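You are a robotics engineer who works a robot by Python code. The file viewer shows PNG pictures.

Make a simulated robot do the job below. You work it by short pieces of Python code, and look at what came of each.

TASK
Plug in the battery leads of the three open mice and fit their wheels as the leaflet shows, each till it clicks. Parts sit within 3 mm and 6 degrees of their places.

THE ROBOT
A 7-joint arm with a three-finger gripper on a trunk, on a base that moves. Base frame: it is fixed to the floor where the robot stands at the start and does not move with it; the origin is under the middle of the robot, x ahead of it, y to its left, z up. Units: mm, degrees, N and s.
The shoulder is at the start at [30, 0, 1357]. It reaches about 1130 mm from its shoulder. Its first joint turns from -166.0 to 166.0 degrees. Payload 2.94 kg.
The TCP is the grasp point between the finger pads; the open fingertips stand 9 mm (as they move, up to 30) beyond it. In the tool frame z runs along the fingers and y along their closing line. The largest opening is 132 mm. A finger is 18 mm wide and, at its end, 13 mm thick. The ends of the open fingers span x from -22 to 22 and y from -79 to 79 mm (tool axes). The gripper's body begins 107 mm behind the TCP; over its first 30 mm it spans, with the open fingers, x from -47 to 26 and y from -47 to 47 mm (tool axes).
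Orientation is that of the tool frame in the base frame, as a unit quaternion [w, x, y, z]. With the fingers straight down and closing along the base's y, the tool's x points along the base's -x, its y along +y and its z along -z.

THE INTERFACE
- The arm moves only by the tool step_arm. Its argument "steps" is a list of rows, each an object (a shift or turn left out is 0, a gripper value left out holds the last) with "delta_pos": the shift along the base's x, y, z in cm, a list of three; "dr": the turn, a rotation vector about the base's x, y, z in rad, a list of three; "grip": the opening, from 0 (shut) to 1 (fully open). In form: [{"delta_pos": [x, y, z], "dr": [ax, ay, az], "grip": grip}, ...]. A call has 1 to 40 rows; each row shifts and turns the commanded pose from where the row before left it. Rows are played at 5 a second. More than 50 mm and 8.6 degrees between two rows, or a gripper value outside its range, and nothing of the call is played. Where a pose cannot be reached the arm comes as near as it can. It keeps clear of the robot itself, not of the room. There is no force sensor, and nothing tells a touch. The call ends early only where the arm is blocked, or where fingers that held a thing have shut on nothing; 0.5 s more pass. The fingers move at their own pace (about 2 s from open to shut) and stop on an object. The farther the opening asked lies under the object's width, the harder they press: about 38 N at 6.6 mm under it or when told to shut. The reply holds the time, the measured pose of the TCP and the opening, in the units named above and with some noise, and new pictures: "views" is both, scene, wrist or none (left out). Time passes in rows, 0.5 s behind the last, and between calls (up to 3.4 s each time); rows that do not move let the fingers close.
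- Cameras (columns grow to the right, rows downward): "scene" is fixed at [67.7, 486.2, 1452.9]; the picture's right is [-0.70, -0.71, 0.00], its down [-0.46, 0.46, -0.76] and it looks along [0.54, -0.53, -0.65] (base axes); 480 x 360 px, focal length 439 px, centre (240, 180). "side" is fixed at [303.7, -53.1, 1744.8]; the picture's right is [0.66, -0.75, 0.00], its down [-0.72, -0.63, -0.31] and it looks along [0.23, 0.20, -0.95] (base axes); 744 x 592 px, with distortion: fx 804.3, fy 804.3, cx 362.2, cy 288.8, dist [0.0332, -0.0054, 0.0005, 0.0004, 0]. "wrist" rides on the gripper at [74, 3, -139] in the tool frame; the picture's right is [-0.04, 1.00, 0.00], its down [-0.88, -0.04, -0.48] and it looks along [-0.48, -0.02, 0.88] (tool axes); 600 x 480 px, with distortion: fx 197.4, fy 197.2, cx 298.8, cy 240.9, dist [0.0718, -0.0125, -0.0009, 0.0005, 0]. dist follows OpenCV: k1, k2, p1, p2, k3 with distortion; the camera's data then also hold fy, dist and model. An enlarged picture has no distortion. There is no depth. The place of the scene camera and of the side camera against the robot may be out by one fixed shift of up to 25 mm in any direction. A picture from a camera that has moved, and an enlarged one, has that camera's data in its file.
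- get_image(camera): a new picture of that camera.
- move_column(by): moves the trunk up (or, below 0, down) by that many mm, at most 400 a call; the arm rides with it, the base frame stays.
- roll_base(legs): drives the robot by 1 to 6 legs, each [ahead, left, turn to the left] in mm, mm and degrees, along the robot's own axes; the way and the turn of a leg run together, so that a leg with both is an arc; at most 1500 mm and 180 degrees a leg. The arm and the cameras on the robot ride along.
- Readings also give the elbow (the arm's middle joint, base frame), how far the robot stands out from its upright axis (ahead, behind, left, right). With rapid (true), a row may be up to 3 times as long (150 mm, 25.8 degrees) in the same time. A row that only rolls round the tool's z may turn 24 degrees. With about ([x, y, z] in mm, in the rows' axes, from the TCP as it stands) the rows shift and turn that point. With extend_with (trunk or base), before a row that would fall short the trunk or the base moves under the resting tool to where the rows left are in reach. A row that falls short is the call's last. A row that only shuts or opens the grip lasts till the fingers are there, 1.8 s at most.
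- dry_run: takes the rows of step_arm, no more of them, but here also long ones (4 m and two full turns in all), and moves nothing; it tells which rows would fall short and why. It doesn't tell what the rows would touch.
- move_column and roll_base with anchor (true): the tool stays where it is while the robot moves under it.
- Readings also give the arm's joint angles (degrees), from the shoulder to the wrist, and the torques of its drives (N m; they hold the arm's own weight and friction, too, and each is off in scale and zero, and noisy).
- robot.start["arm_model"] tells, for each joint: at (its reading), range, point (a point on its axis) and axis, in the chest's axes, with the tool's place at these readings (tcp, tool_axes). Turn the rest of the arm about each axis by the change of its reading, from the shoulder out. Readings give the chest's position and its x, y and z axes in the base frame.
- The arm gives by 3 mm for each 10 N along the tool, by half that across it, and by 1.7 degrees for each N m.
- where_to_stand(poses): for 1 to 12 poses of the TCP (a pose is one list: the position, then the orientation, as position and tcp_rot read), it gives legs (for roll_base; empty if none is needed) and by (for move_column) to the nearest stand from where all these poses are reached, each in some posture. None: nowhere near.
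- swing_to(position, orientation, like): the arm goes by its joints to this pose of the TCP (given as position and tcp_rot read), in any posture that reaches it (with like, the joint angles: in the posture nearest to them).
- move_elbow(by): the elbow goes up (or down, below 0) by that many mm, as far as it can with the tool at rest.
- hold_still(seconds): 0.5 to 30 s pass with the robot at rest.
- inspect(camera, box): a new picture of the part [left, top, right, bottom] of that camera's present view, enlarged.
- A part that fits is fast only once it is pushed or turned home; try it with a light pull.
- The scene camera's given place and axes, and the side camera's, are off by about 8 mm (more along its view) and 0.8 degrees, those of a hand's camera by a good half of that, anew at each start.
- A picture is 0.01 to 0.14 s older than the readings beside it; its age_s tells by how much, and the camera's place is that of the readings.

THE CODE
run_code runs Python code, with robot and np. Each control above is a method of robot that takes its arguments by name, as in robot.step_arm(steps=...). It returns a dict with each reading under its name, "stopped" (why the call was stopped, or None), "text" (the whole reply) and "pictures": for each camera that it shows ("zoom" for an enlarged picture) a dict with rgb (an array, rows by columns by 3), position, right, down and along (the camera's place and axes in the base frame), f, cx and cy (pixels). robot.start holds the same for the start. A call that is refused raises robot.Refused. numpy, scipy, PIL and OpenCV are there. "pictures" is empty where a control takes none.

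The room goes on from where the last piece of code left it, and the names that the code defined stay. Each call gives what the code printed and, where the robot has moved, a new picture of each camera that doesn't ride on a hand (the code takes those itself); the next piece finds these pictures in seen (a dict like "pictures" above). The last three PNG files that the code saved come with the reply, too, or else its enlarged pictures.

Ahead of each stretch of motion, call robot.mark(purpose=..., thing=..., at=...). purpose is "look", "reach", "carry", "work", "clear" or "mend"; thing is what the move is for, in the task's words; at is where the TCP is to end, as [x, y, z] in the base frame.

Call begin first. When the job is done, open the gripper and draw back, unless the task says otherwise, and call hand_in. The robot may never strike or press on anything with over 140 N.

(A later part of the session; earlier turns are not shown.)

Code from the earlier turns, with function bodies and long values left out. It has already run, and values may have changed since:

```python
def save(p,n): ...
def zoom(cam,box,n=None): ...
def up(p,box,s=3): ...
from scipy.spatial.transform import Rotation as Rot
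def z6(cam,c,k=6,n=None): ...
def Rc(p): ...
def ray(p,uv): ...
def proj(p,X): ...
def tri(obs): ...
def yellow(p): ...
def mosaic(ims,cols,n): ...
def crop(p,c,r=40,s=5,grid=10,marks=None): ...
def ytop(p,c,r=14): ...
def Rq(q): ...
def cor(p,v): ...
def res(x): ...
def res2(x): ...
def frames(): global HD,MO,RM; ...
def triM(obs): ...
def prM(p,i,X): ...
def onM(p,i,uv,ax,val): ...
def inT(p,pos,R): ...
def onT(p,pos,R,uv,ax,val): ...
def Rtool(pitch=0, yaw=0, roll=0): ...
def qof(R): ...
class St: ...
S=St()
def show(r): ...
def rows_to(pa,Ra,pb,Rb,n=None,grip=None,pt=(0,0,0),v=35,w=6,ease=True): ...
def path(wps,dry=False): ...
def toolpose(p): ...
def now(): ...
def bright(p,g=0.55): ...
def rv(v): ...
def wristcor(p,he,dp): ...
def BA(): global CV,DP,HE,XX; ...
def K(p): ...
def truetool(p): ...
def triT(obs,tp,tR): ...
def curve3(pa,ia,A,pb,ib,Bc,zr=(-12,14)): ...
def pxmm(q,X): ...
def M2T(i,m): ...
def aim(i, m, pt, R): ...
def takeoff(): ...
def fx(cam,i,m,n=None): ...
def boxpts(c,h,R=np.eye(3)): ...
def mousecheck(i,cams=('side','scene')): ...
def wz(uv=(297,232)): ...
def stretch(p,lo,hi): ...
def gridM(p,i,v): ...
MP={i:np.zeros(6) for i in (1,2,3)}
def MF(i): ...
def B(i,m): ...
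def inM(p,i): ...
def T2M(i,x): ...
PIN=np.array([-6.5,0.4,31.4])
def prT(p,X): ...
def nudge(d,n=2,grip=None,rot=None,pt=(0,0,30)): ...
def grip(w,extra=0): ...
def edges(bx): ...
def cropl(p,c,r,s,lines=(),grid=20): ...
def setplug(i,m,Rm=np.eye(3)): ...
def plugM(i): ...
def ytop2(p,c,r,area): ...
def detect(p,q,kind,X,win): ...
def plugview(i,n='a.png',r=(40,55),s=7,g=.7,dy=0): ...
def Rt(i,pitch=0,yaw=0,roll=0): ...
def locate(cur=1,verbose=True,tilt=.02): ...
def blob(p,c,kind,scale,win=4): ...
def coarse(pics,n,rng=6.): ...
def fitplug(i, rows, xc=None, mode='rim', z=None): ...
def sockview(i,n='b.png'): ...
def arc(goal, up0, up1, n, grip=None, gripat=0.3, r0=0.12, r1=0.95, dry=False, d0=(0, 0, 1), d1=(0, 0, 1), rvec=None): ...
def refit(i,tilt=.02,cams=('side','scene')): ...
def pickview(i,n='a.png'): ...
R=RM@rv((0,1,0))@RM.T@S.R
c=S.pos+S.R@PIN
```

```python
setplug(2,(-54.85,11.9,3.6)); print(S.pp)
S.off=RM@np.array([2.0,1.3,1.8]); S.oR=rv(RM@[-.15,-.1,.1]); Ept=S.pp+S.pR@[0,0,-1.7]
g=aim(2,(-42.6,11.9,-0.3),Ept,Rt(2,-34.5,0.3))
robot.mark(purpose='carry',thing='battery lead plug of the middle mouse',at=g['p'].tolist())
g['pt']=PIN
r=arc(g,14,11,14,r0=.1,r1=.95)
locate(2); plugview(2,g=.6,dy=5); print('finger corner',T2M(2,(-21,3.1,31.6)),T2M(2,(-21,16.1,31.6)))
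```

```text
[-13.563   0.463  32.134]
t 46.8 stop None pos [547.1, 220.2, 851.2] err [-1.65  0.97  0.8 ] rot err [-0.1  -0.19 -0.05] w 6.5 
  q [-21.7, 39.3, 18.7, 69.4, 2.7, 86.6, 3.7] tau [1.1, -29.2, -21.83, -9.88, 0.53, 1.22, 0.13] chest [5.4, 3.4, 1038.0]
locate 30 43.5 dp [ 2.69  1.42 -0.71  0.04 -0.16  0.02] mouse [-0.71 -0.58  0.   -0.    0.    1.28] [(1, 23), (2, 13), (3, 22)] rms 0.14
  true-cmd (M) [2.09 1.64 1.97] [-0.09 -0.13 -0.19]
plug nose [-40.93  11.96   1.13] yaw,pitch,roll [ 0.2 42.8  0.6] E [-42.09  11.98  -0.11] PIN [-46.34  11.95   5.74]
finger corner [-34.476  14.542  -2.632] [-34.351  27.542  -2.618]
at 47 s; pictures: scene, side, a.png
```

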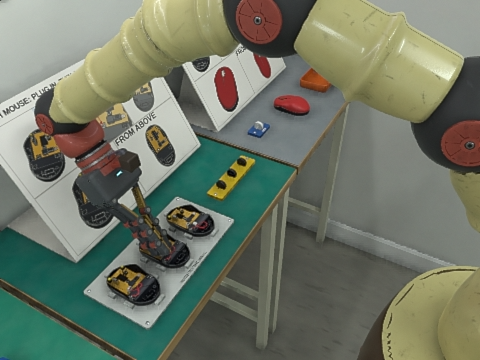

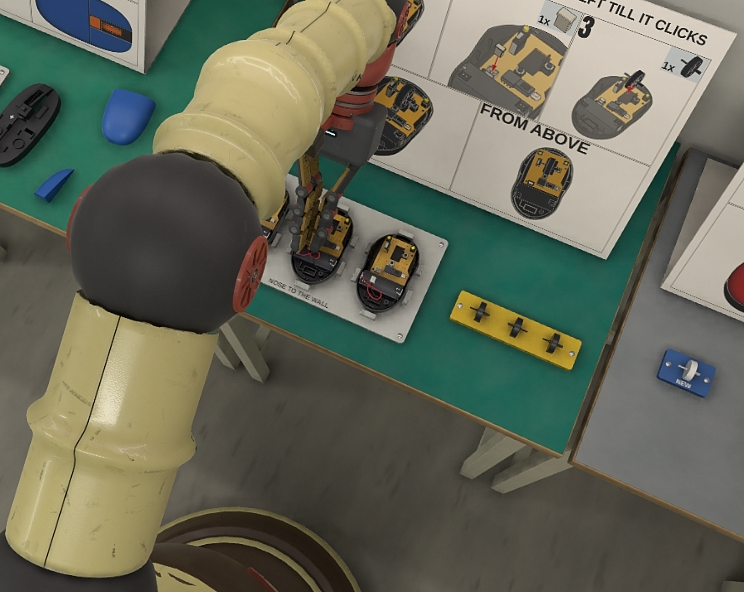

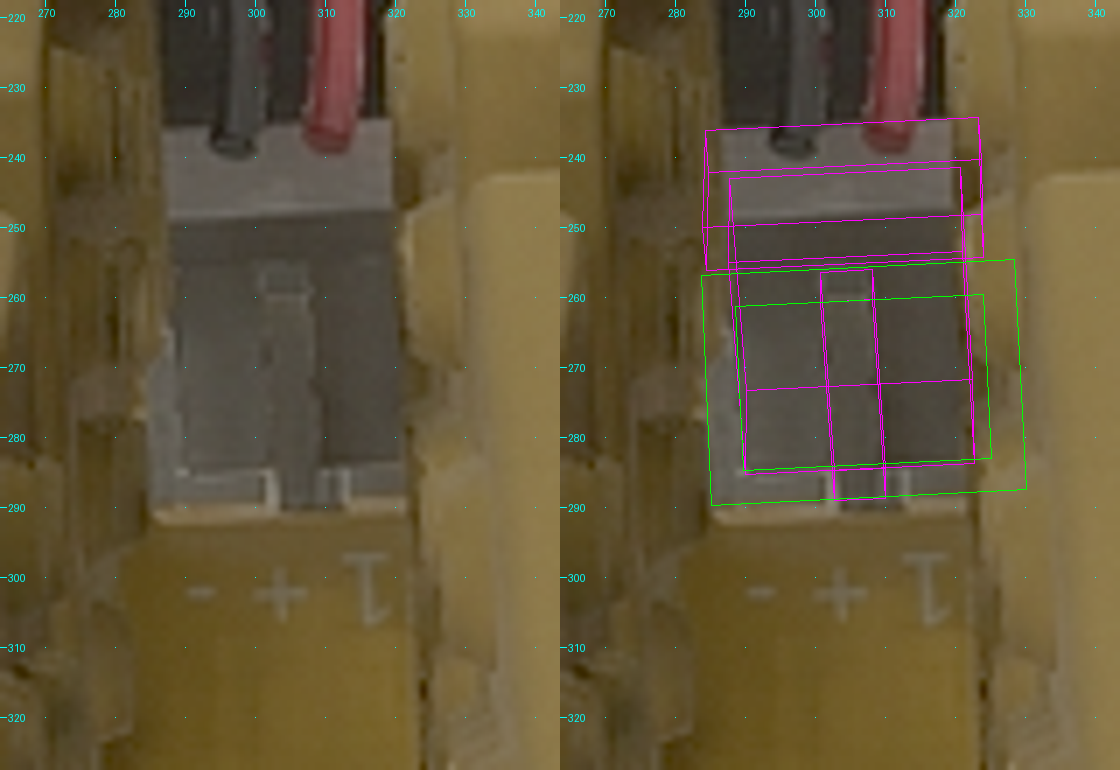

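```python
r=nudge((-0.35,0,-4.3),5)
locate(2); plugview(2,'b.png',g=.6)
m,R=plugM(2); E=m+R@[0,0,-1.7]
if E[2]<-4.1 and abs(E[1]-12)<.5:
    robot.mark(purpose='work',thing='battery lead plug of the middle mouse',at=(S.pos+RM@[6,0,-3]).tolist())
    r=nudge((4.2,-0.2,-0.4),6)
    locate(2); plugview(2,g=.6,dy=-5); print('finger corner',T2M(2,(-21,3.1,31.6)))
```

```text
t 47.8 stop None pos [546.0, 220.6, 845.9] err [-2.42  1.47 -0.2 ] rot err [ 0.01 -0.17 -0.09] w 6.5 
  q [-21.7, 39.3, 18.9, 69.6, 2.7, 86.1, 3.7] tau [1.06, -29.96, -21.28, -9.46, 0.43, 1.04, 0.11] chest [5.5, 3.4, 1038.0]
locate 31 43.5 dp [ 3.57  0.26 -1.27  0.02 -0.04 -0.  ] mouse [-0.9  -0.59  0.   -0.   -0.    1.28] [(1, 22), (2, 10), (3, 22)] rms 0.15
  true-cmd (M) [1.47 2.06 1.99] [-0.1  -0.11 -0.2 ]
plug nose [-41.71  12.41  -3.16] yaw,pitch,roll [ 0.2 42.8  0.6] E [-42.86  12.42  -4.4 ] PIN [-47.11  12.39   1.45]
t 49.4 stop None pos [549.7, 221.4, 847.2] err [-2.81  1.29  1.5 ] rot err [-0.13  0.06 -0.05] w 6.5 
  q [-21.7, 40.3, 18.5, 68.6, 2.7, 87.0, 3.6] tau [1.83, -29.08, -22.38, -11.71, 0.26, -0.57, 0.09] chest [4.8, 3.4, 1039.6]
locate 32 41.3 dp [ 3.37  1.62  0.66  0.02 -0.12 -0.03] mouse [ 0.82 -0.15 -0.   -0.    0.   -0.32] [(1, 22), (2, 10), (3, 22)] rms 0.13
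  true-cmd (M) [0.57 1.92 2.21] [-0.07  0.16 -0.19]
plug nose [-40.52  11.64  -3.38] yaw,pitch,roll [ 1.8 43.   0.6] E [-41.68  11.63  -4.62] PIN [-45.9   11.47   1.25]
finger corner [-34.152  14.404  -7.179]
at 49 s; pictures: scene, side, b.png, a.png
```

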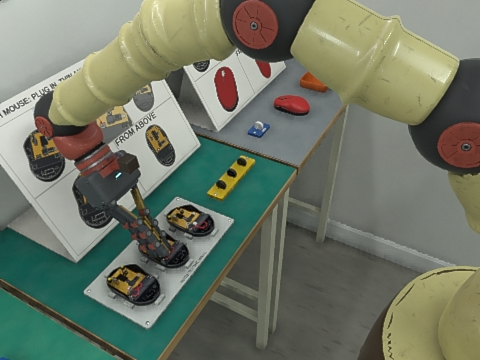

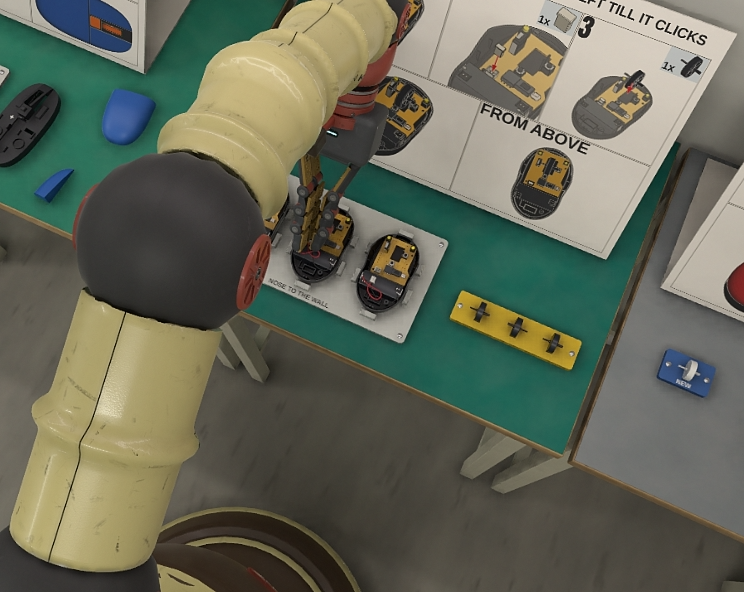

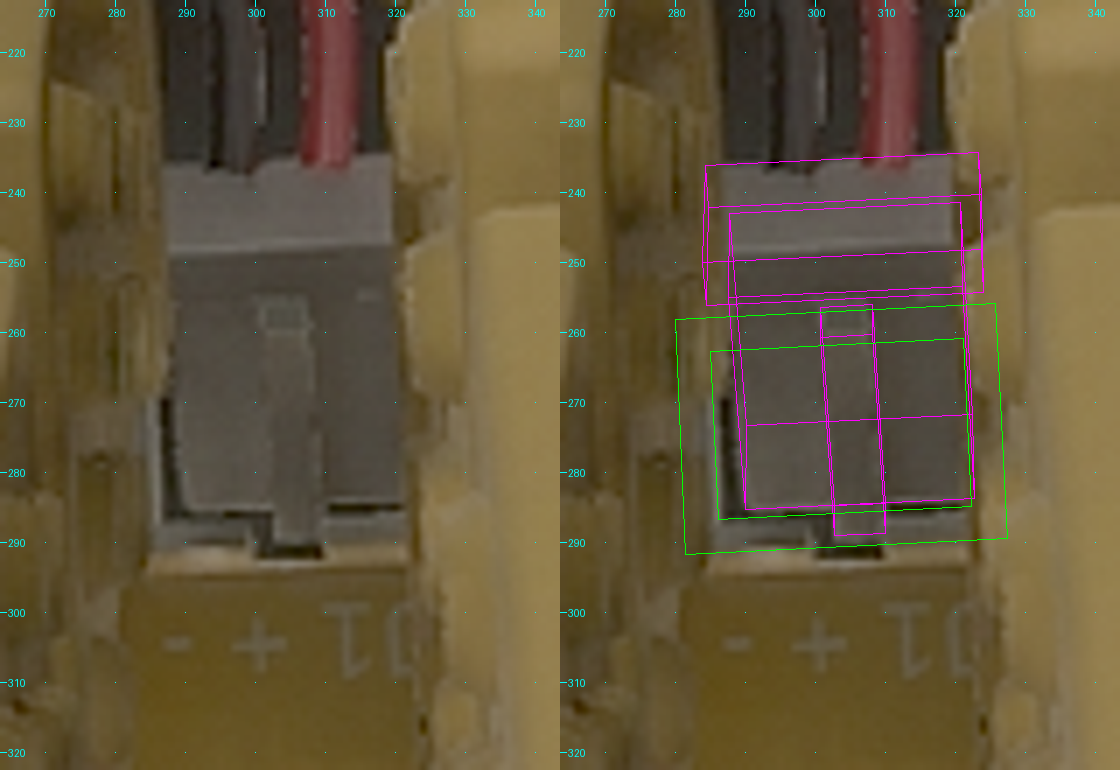

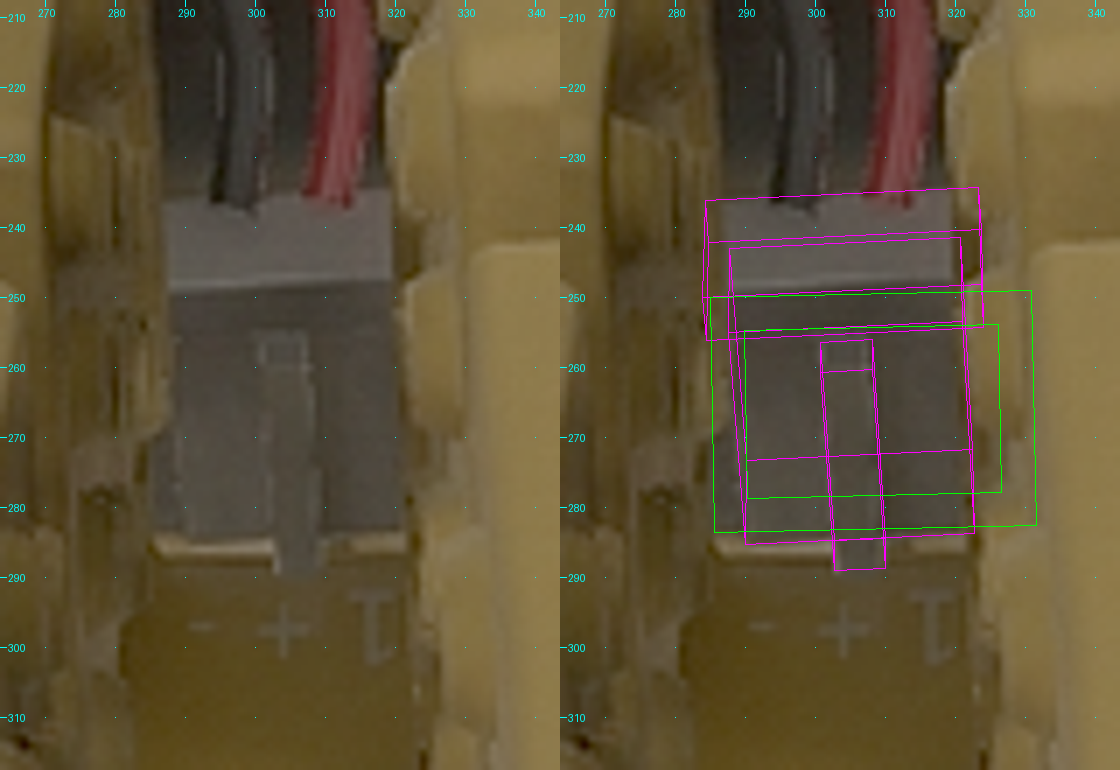

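```python
r=nudge((1.9,0.3,-0.4),4)
locate(2,tilt=.3); plugview(2,g=.6,dy=-10); print('finger corner',T2M(2,(-21,3.1,31.6)))
```

```text
t 50.4 stop None pos [549.9, 220.8, 846.6] err [-4.35 -0.13  1.3 ] rot err [-0.17  0.31 -0.04] w 6.5 
  q [-21.6, 40.8, 18.4, 68.1, 2.8, 87.4, 3.6] tau [1.17, -28.12, -22.3, -12.42, 0.21, -1.94, 0.14] chest [3.3, 1.6, 1038.4]
locate 33 43.3 dp [ 2.03  1.83 -0.14  0.02 -0.08  0.12] mouse [ 0.85 -0.14 -0.   -0.2   0.   -0.55] [(1, 22), (2, 11), (3, 23)] rms 0.12
  true-cmd (M) [-0.61  1.55  2.96] [-0.04  0.43 -0.2 ]
plug nose [-39.91  11.57  -3.04] yaw,pitch,roll [ 2.3 43.3  1. ] E [-41.08  11.55  -4.27] PIN [-45.27  11.36   1.62]
finger corner [-33.578  14.368  -6.852]
at 50 s; pictures: scene, side, a.png
```

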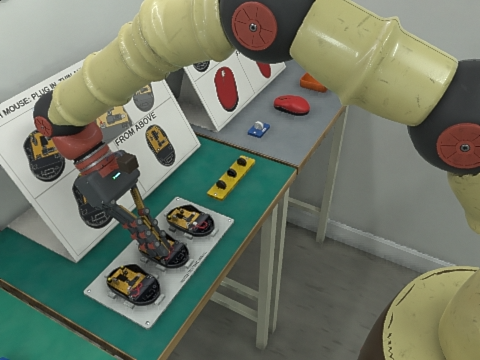

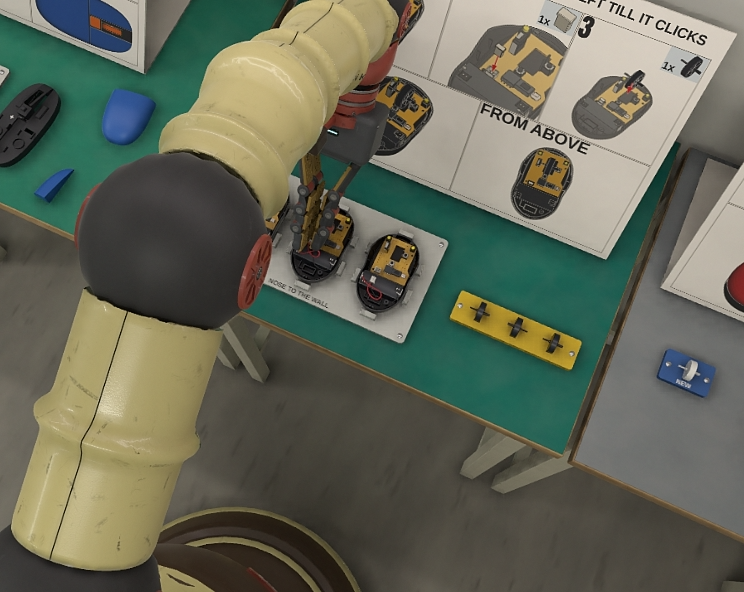

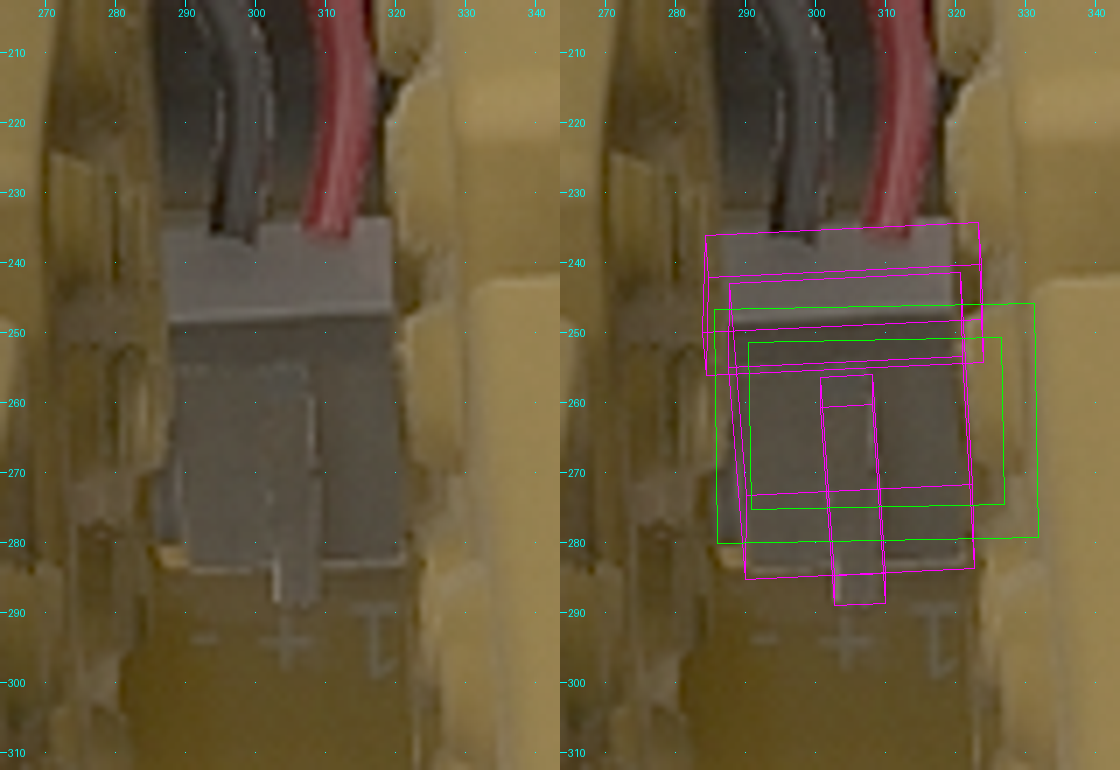

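```python
r=nudge((0.9,0.5,-1.1),4)
locate(2,tilt=.3); plugview(2,g=.6,dy=-10); print('finger corner',T2M(2,(-21,3.1,31.6)))
```

```text
t 51.5 stop None pos [550.2, 223.1, 847.5] err [-4.77  1.44  3.3 ] rot err [-0.33  0.4  -0.12] w 6.5 
  q [-21.7, 41.1, 18.2, 67.7, 2.7, 87.8, 3.7] tau [2.37, -26.81, -20.41, -11.11, 0.13, -2.43, 0.13] chest [3.0, 1.4, 1038.4]
locate 34 41.3 dp [ 2.46  0.45 -1.14 -0.04 -0.01  0.01] mouse [ 0.86  0.55  0.01 -0.32  0.17 -1.64] [(1, 23), (2, 8), (3, 23)] rms 0.14
  true-cmd (M) [0.11 1.96 4.38] [-0.12  0.5  -0.19]
plug nose [-38.56  11.84  -2.7 ] yaw,pitch,roll [ 3.4 43.2  1. ] E [-39.73  11.8   -3.94] PIN [-43.93  11.53   1.94]
finger corner [-32.277  14.767  -6.503]
at 52 s; pictures: scene, side, a.png
```

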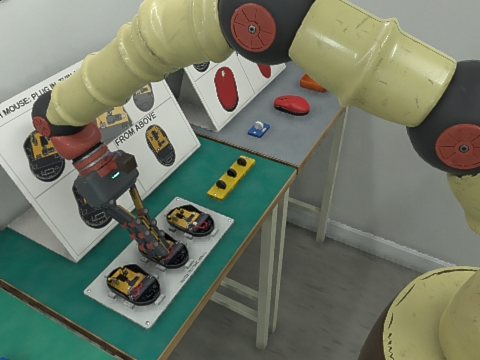

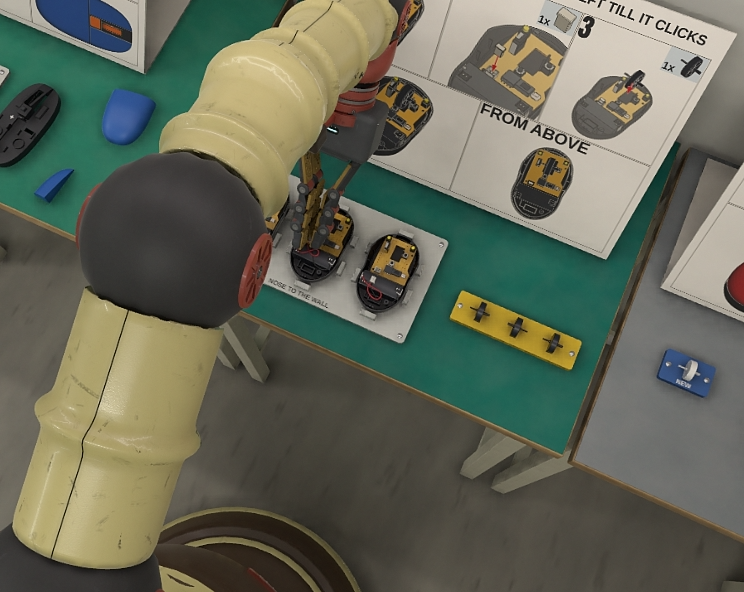

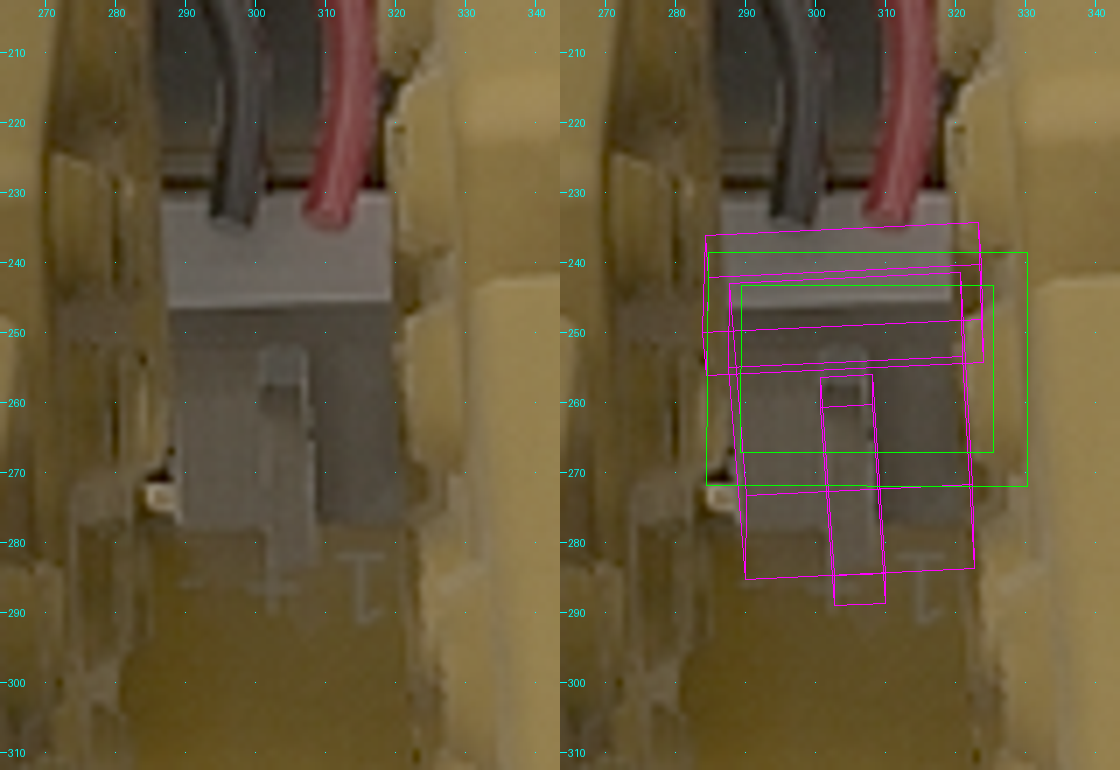

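```python
fitplug(2,(230,246,257.5,278,283.5),304)
r=nudge((1.4,0.2,-0.5),4)
locate(2,tilt=.3); plugview(2,g=.6,dy=-12); print('finger corner',T2M(2,(-21,3.1,31.6)))
```

```text
fit res [-0.5  0.4 -0.3 -0.   0.3 -0.  -0. ] | top back corner tool [-5.94  0.37 28.76] M [-42.88  11.52   4.43] nose top edge [-38.48  11.81  -1.4 ]
t 52.6 stop None pos [554.5, 224.6, 848.7] err [-1.76  2.36  5.  ] rot err [-0.28  0.3  -0.01] w 6.5 
  q [-21.7, 41.5, 18.0, 67.2, 2.7, 88.0, 3.7] tau [1.11, -25.04, -18.93, -9.95, 0.38, -2.3, 0.12] chest [3.1, 1.3, 1038.4]
locate 35 42.8 dp [ 2.96  1.44  0.01  0.14 -0.08 -0.1 ] mouse [ 0.84  0.42 -0.08 -0.31  0.08 -2.14] [(1, 22), (2, 10), (3, 21)] rms 0.16
  true-cmd (M) [1.65 1.89 5.  ] [-0.1   0.37 -0.2 ]
plug nose [-36.91  12.15  -2.25] yaw,pitch,roll [ 4.1 50.5  1.2] E [-38.22  12.09  -3.33] PIN [-41.04  11.88   2.17]
finger corner [-29.417  15.221  -6.27 ]
at 53 s; pictures: scene, side, a.png
```

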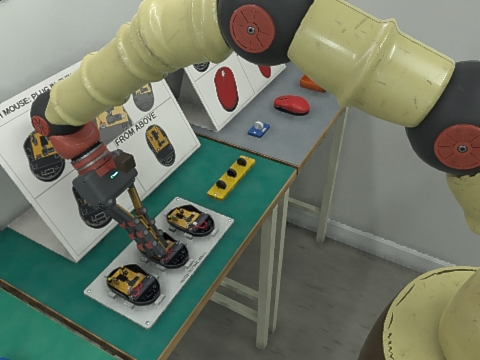

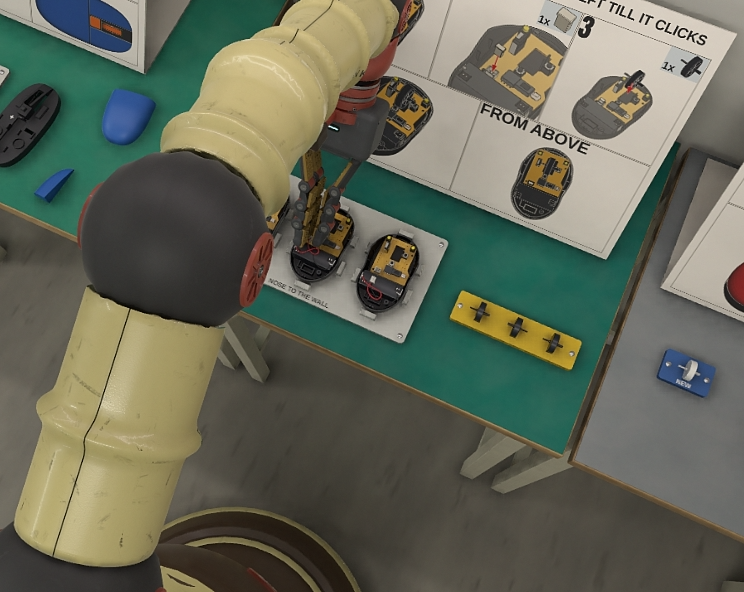

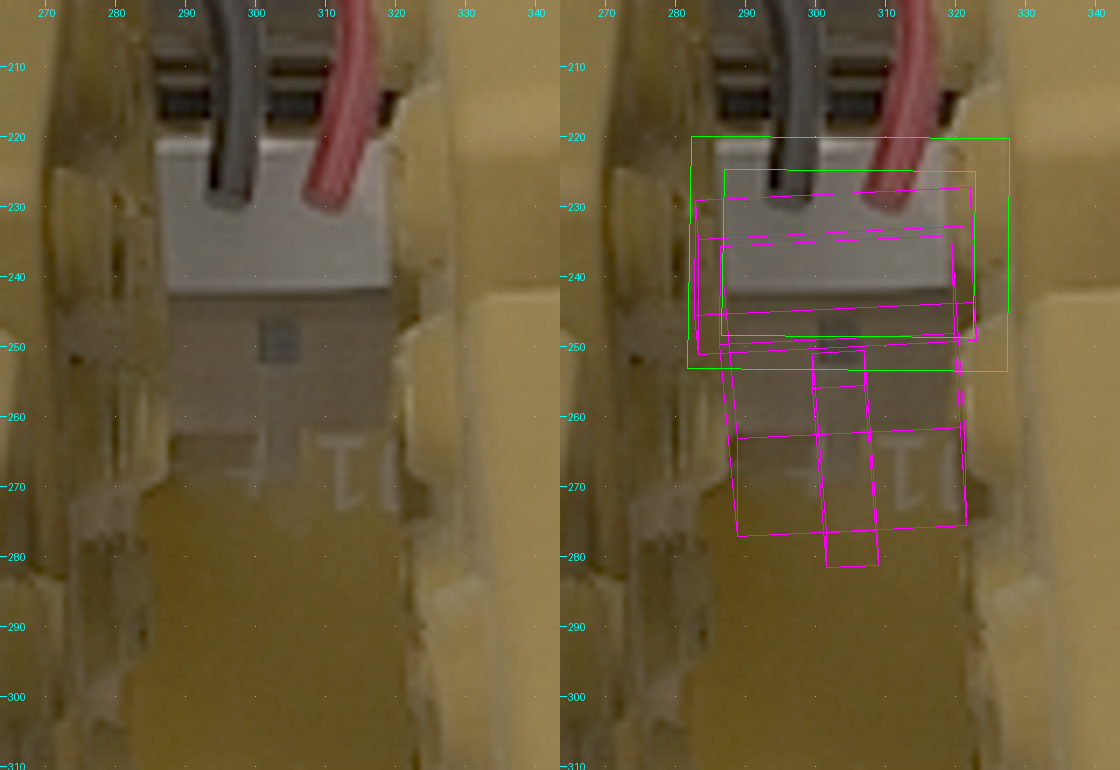

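```python
fitplug(2,(220.7,242,252.7,262.4,269.3),303.4); m,R=plugM(2); print(Rot.from_matrix(R).as_euler('ZYX',degrees=True))
NT=S.pp+S.pR@[0,0,1.7]; CPT=S.pp+S.pR@[-7.3,0,2]
S.off=RM@np.array([1.7,1.75,2.0]); S.oR=rv(RM@[-.1,-.1,-.2]); MP[2][2:5]=0
Rg=Rt(2,-34.5,0.3)
r=path([aim(2,T2M(2,NT)+[-.3,0,0.1],NT,Rt(2,-34.5,2.5))|dict(n=3),aim(2,(-40.7,12,-2.7),NT,Rg)|dict(n=3)])
locate(2); plugview(2,g=.6,dy=-12); print('NT',T2M(2,NT),'C',T2M(2,CPT))
```

```text
fit res [ 0.2  0.8 -1.1  0.   0.1  0.   0. ] | top back corner tool [-5.58  0.39 28.83] M [-40.33  11.9    4.81] nose top edge [-38.05  12.11  -2.13]
[ 5.134 69.384  2.082]
t 54.6 stop None pos [551.3, 223.8, 847.8] err [-2.38  2.66  1.57] rot err [-0.38 -0.06 -0.05] w 6.5 
  q [-21.3, 40.3, 18.5, 68.5, 3.6, 86.8, 5.6] tau [1.62, -29.74, -21.61, -9.33, 0.6, 1.06, 0.13] chest [6.0, 2.3, 1039.0]
locate 36 43.2 dp [ 3.89  1.23 -0.02  0.03 -0.05  0.08] mouse [ 0.81  0.25  0.   -0.    0.   -2.38] [(1, 22), (2, 9), (3, 22)] rms 0.12
  true-cmd (M) [2.11 2.09 1.59] [-0.41 -0.02 -0.14]
plug nose [-41.91  12.43  -3.71] yaw,pitch,roll [ 1.1 69.1  0.2] E [-43.5   12.4   -4.32] PIN [-43.35  12.39   1.17]
NT [-40.327  12.451  -3.108] C [-42.652  12.406   3.819]
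at 55 s; pictures: scene, side, a.png
```

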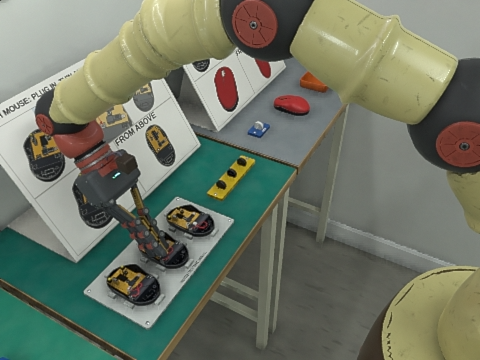

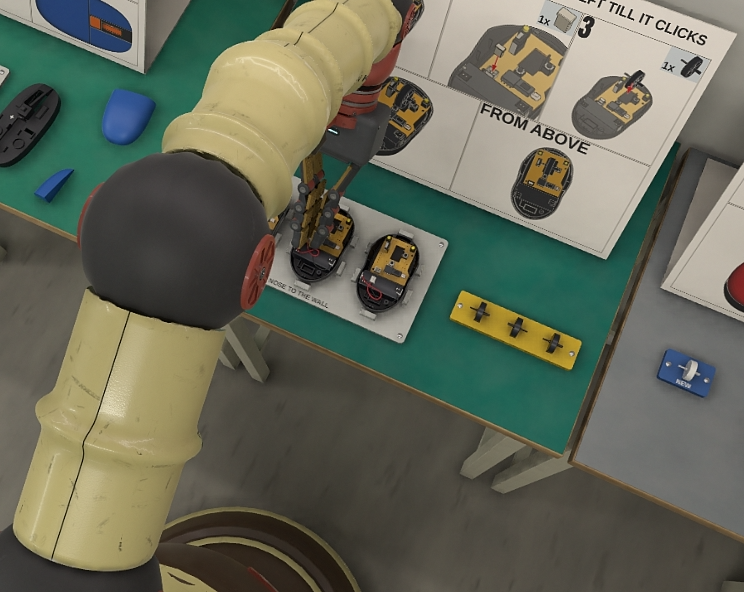

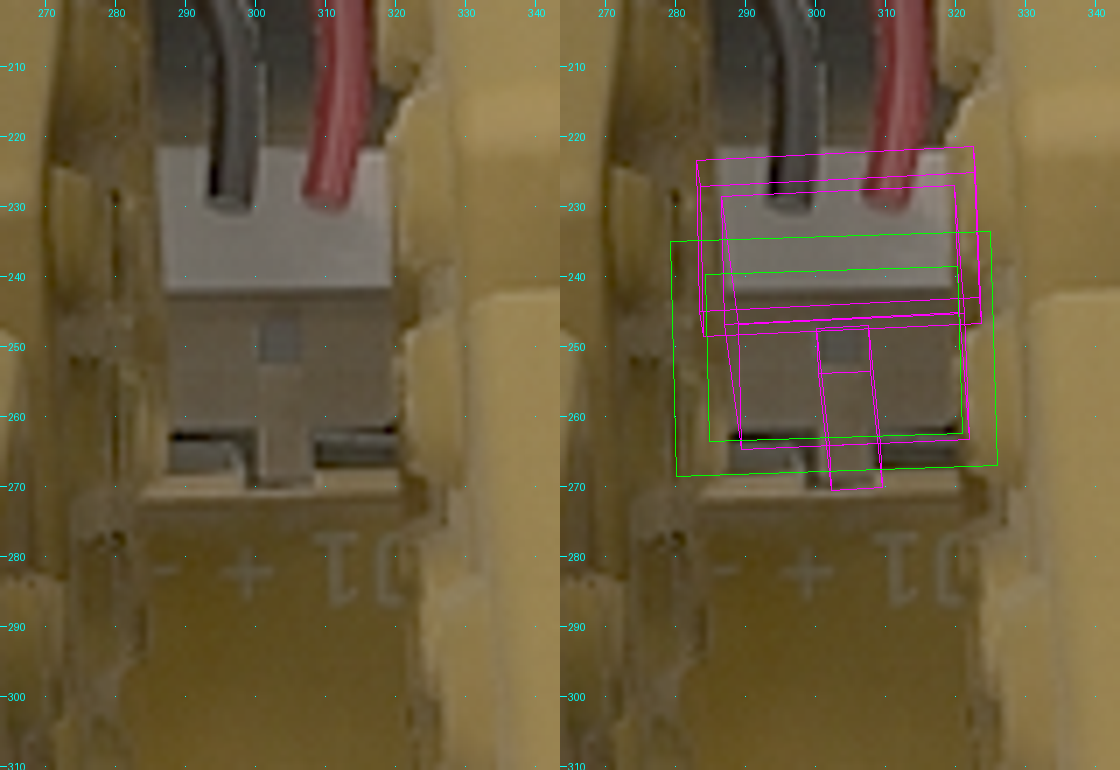

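```python
def multi(steps,pt):
    wps=[];c=S.pos+S.R@pt;R=S.R
    for d,rot,n,g in steps:
        c=c+RM@np.array(d,float); R=RM@rv(rot)@RM.T@R; wps.append(dict(p=c-R@pt,R=R,pt=pt,n=n,grip=g,ease=False))
    return path(wps)
r=multi([((0,-.3,-1.7),(0,0,0),3,None),((3.0,0,-2.0),(0,-4,0),5,None)],CPT)
locate(2,tilt=.3); plugview(2,g=.6,dy=-18); print('C',T2M(2,CPT),'finger corner',T2M(2,(-21,3.1,31.6)))
```

```text
t 56.6 stop None pos [551.7, 222.0, 846.1] err [-3.11  0.84  2.81] rot err [-0.03  0.24  0.12] w 6.5 
  q [-21.3, 37.7, 19.7, 70.8, 3.7, 82.3, 5.1] tau [2.36, -24.69, -19.92, -11.04, -0.27, -1.74, 0.19] chest [3.1, 2.8, 1038.3]
locate 37 43.4 dp [ 2.86  1.28  0.99  0.02 -0.03 -0.11] mouse [ 0.92  0.12  0.01 -0.23  0.2  -3.34] [(1, 22), (2, 7), (3, 21)] rms 0.2
  true-cmd (M) [-0.43  1.71  3.64] [ 0.05  0.3  -0.04]
plug nose [-41.29  11.99  -5.3 ] yaw,pitch,roll [ 3.8 65.2  2. ] E [-42.83  11.95  -6.01] PIN [-43.05  11.85  -0.52]
C [-42.526  11.841   2.169] finger corner [-30.768  14.977  -8.07 ]
at 57 s; pictures: scene, side, a.png
```

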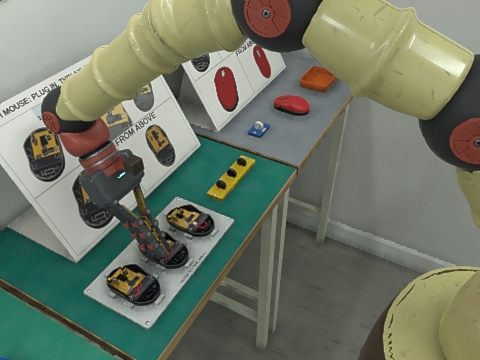

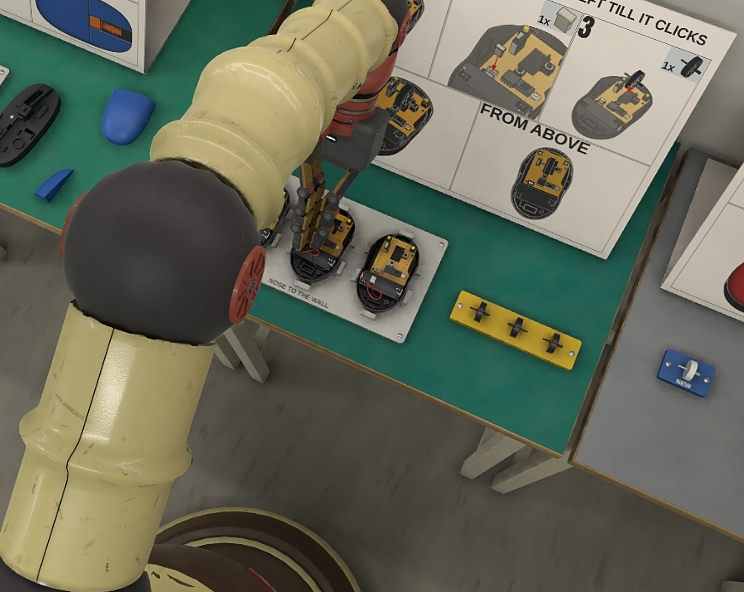

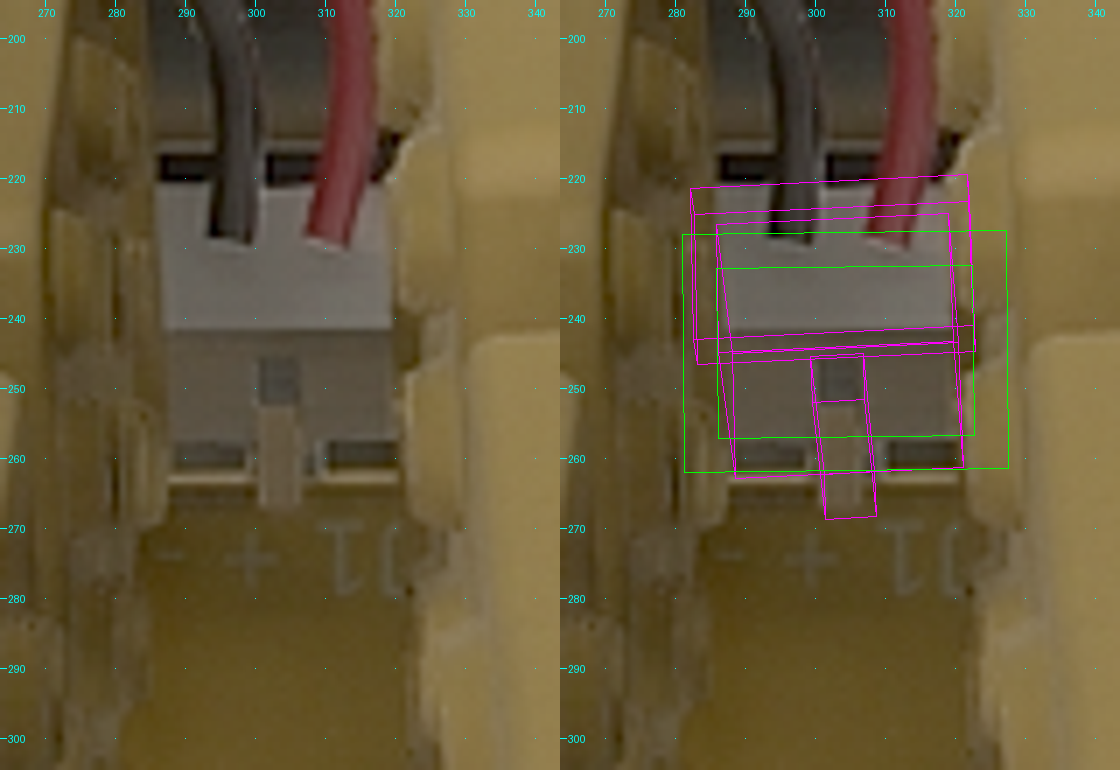

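```python
r=multi([((1.3,0.2,0.1),(0,-4.5,-1),5,None)],CPT)
locate(2,tilt=.3); plugview(2,g=.6,dy=-22); print('C',T2M(2,CPT),'finger corner',T2M(2,(-21,3.1,31.6)))
```

```text
t 58.6 stop None pos [549.9, 221.3, 845.7] err [-4.02  0.35  1.63] rot err [-0.16  0.5  -0.23] w 6.5 
  q [-21.3, 34.1, 21.1, 74.0, 3.8, 77.0, 5.9] tau [1.79, -26.39, -22.02, -12.17, 0.34, -1.77, 0.11] chest [3.3, 2.7, 1038.3]
locate 38 35.6 dp [ 2.46  1.11 -0.38 -0.03 -0.11  0.03] mouse [ 0.92  0.12  0.09 -0.18  0.06 -3.38] [(1, 17), (2, 7), (3, 18)] rms 0.15
  true-cmd (M) [-1.06  1.89  2.84] [-0.11  0.58 -0.1 ]
plug nose [-40.1   12.39  -6.  ] yaw,pitch,roll [ 2.4 61.1  1.6] E [-41.59  12.38  -6.82] PIN [-42.2   12.29  -1.35]
C [-41.87   12.264   1.361] finger corner [-29.357  15.186  -8.01 ]
at 59 s; pictures: scene, side, a.png
```

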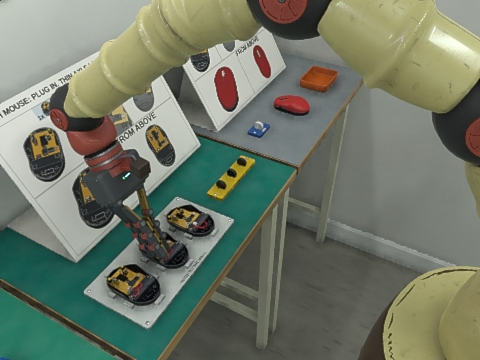

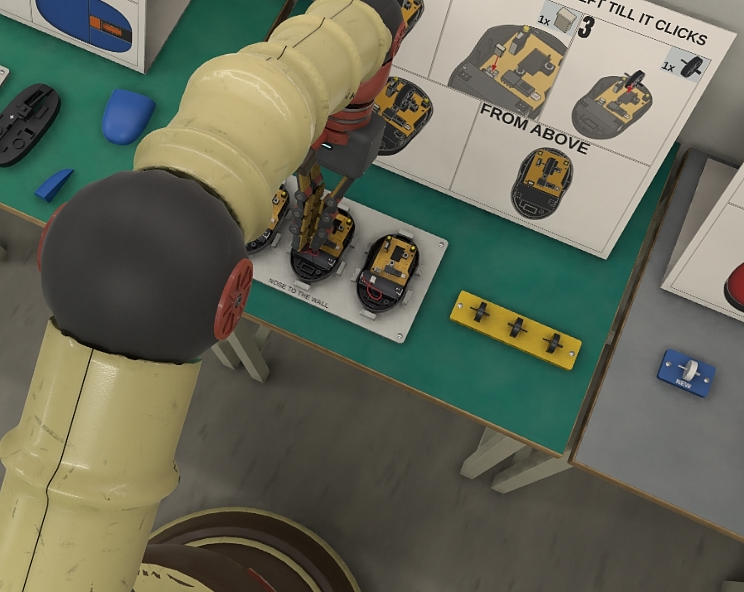

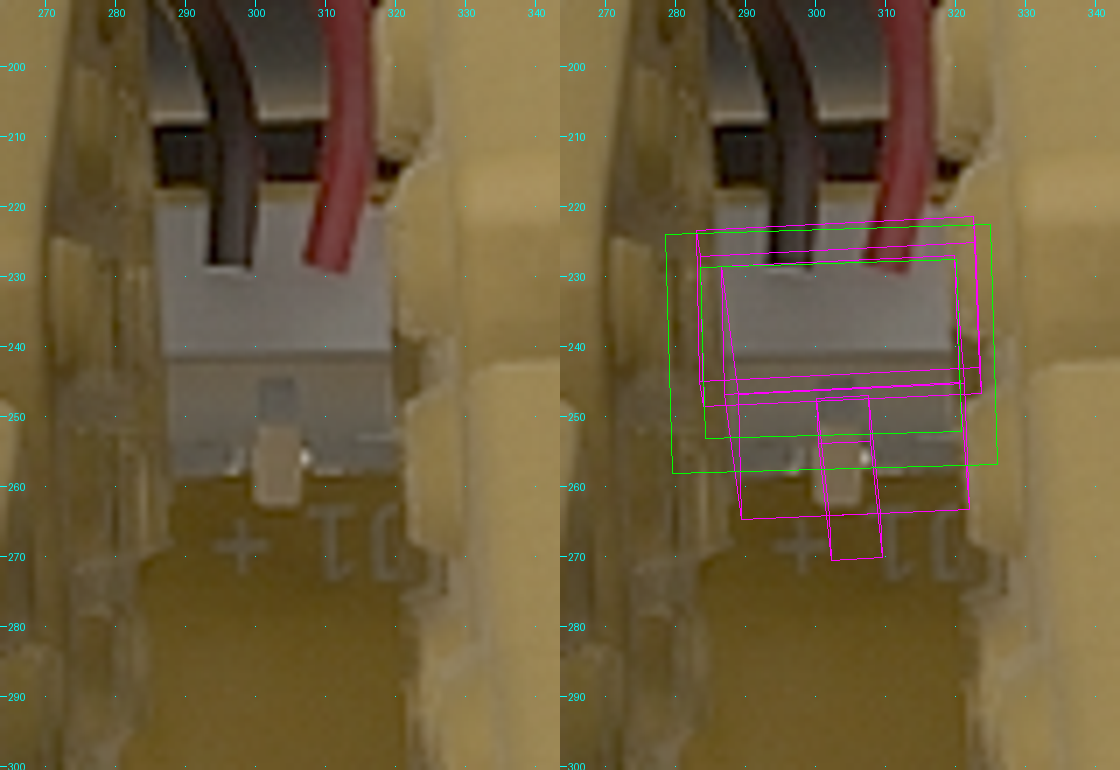

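```python
r=multi([((0,-0.2,0.8),(0,-2.5,0),4,None)],CPT)
locate(2,tilt=.3); plugview(2,g=.6,dy=-22); print('C',T2M(2,CPT),'finger corner',T2M(2,(-21,3.1,31.6)))
```

```text
t 59.7 stop None pos [549.6, 221.3, 845.8] err [-3.18  0.89  0.62] rot err [-0.24  0.26  0.04] w 6.5 
  q [-21.4, 31.8, 22.0, 76.1, 3.6, 73.5, 5.9] tau [1.22, -27.07, -22.14, -12.21, 0.76, -0.65, 0.07] chest [5.1, 2.7, 1038.6]
locate 39 22.2 dp [ 3.42  0.92  0.28  0.02 -0.02  0.01] mouse [ 0.96  0.13  0.16 -0.08  0.1  -3.4 ] [(1, 11), (2, 7), (3, 11)] rms 0.13
  true-cmd (M) [-0.1   2.13  1.78] [-0.05  0.35 -0.08]
plug nose [-38.83  12.52  -6.23] yaw,pitch,roll [ 2.4 58.4  1.6] E [-40.28  12.5   -7.12] PIN [-41.15  12.4   -1.69]
C [-40.952  12.376   1.035] finger corner [-28.005  15.323  -7.717]
at 60 s; pictures: scene, side, a.png
```

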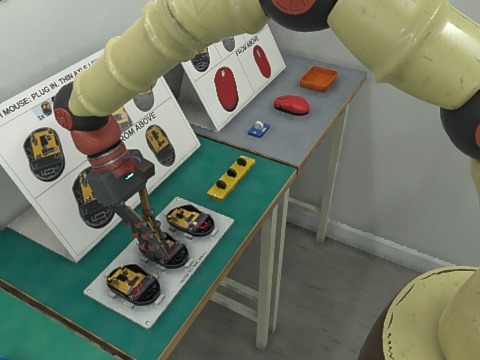

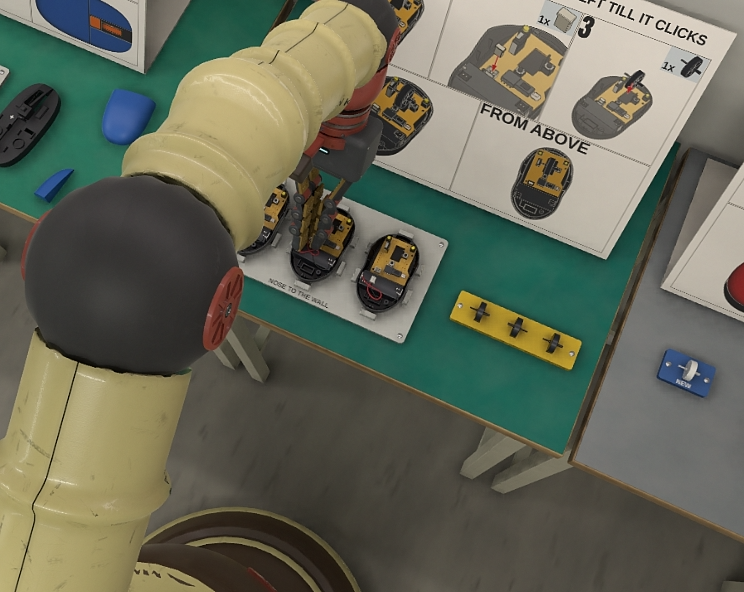

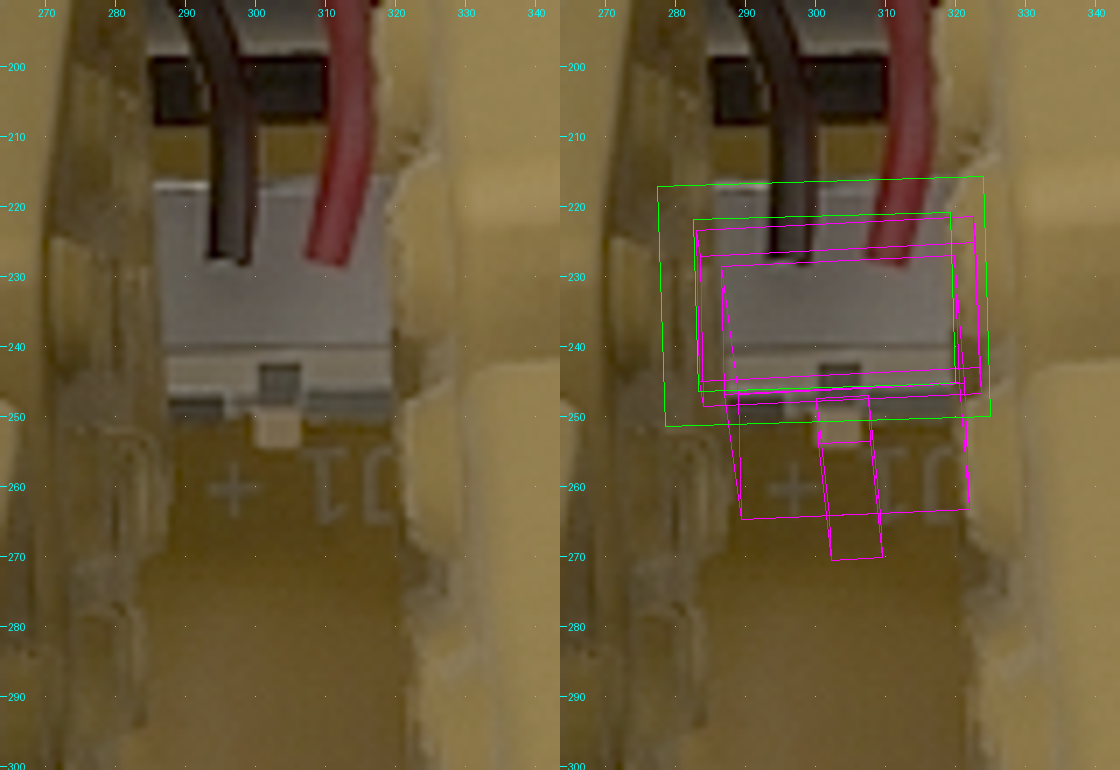

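```python
r=multi([((1.0,-0.3,-0.3),(0,-2.5,0),4,None),((-0.4,0,-2.6),(0,0,0),4,None)],CPT)
locate(2,tilt=.1); plugview(2,g=.6,dy=-22); print('C',T2M(2,CPT),'finger corner',T2M(2,(-21,3.1,31.6))); sockview(2)
```

```text
t 61.7 stop None pos [550.0, 220.8, 845.3] err [-2.24  0.86  2.77] rot err [-0.34  0.49 -0.04] w 6.5 
  q [-21.4, 30.2, 22.7, 77.6, 3.5, 70.7, 5.9] tau [2.2, -23.12, -19.77, -9.75, -0.01, -1.13, 0.19] chest [4.6, 2.7, 1038.7]
locate 40 39.5 dp [ 1.73  1.34  0.31  0.15 -0.03 -0.05] mouse [ 0.85  0.1   0.01 -0.    0.   -3.22] [(1, 15), (2, 7), (3, 14)] rms 0.1
  true-cmd (M) [0.54 1.87 4.04] [-0.07  0.55 -0.08]
plug nose [-37.12  12.06  -6.67] yaw,pitch,roll [ 2.2 56.2  1.4] E [-38.54  12.05  -7.62] PIN [-39.62  11.95  -2.23]
C [-39.525  11.923   0.505] finger corner [-26.241  14.836  -7.74 ]
at 62 s; pictures: scene, side, a.png, b.png
```

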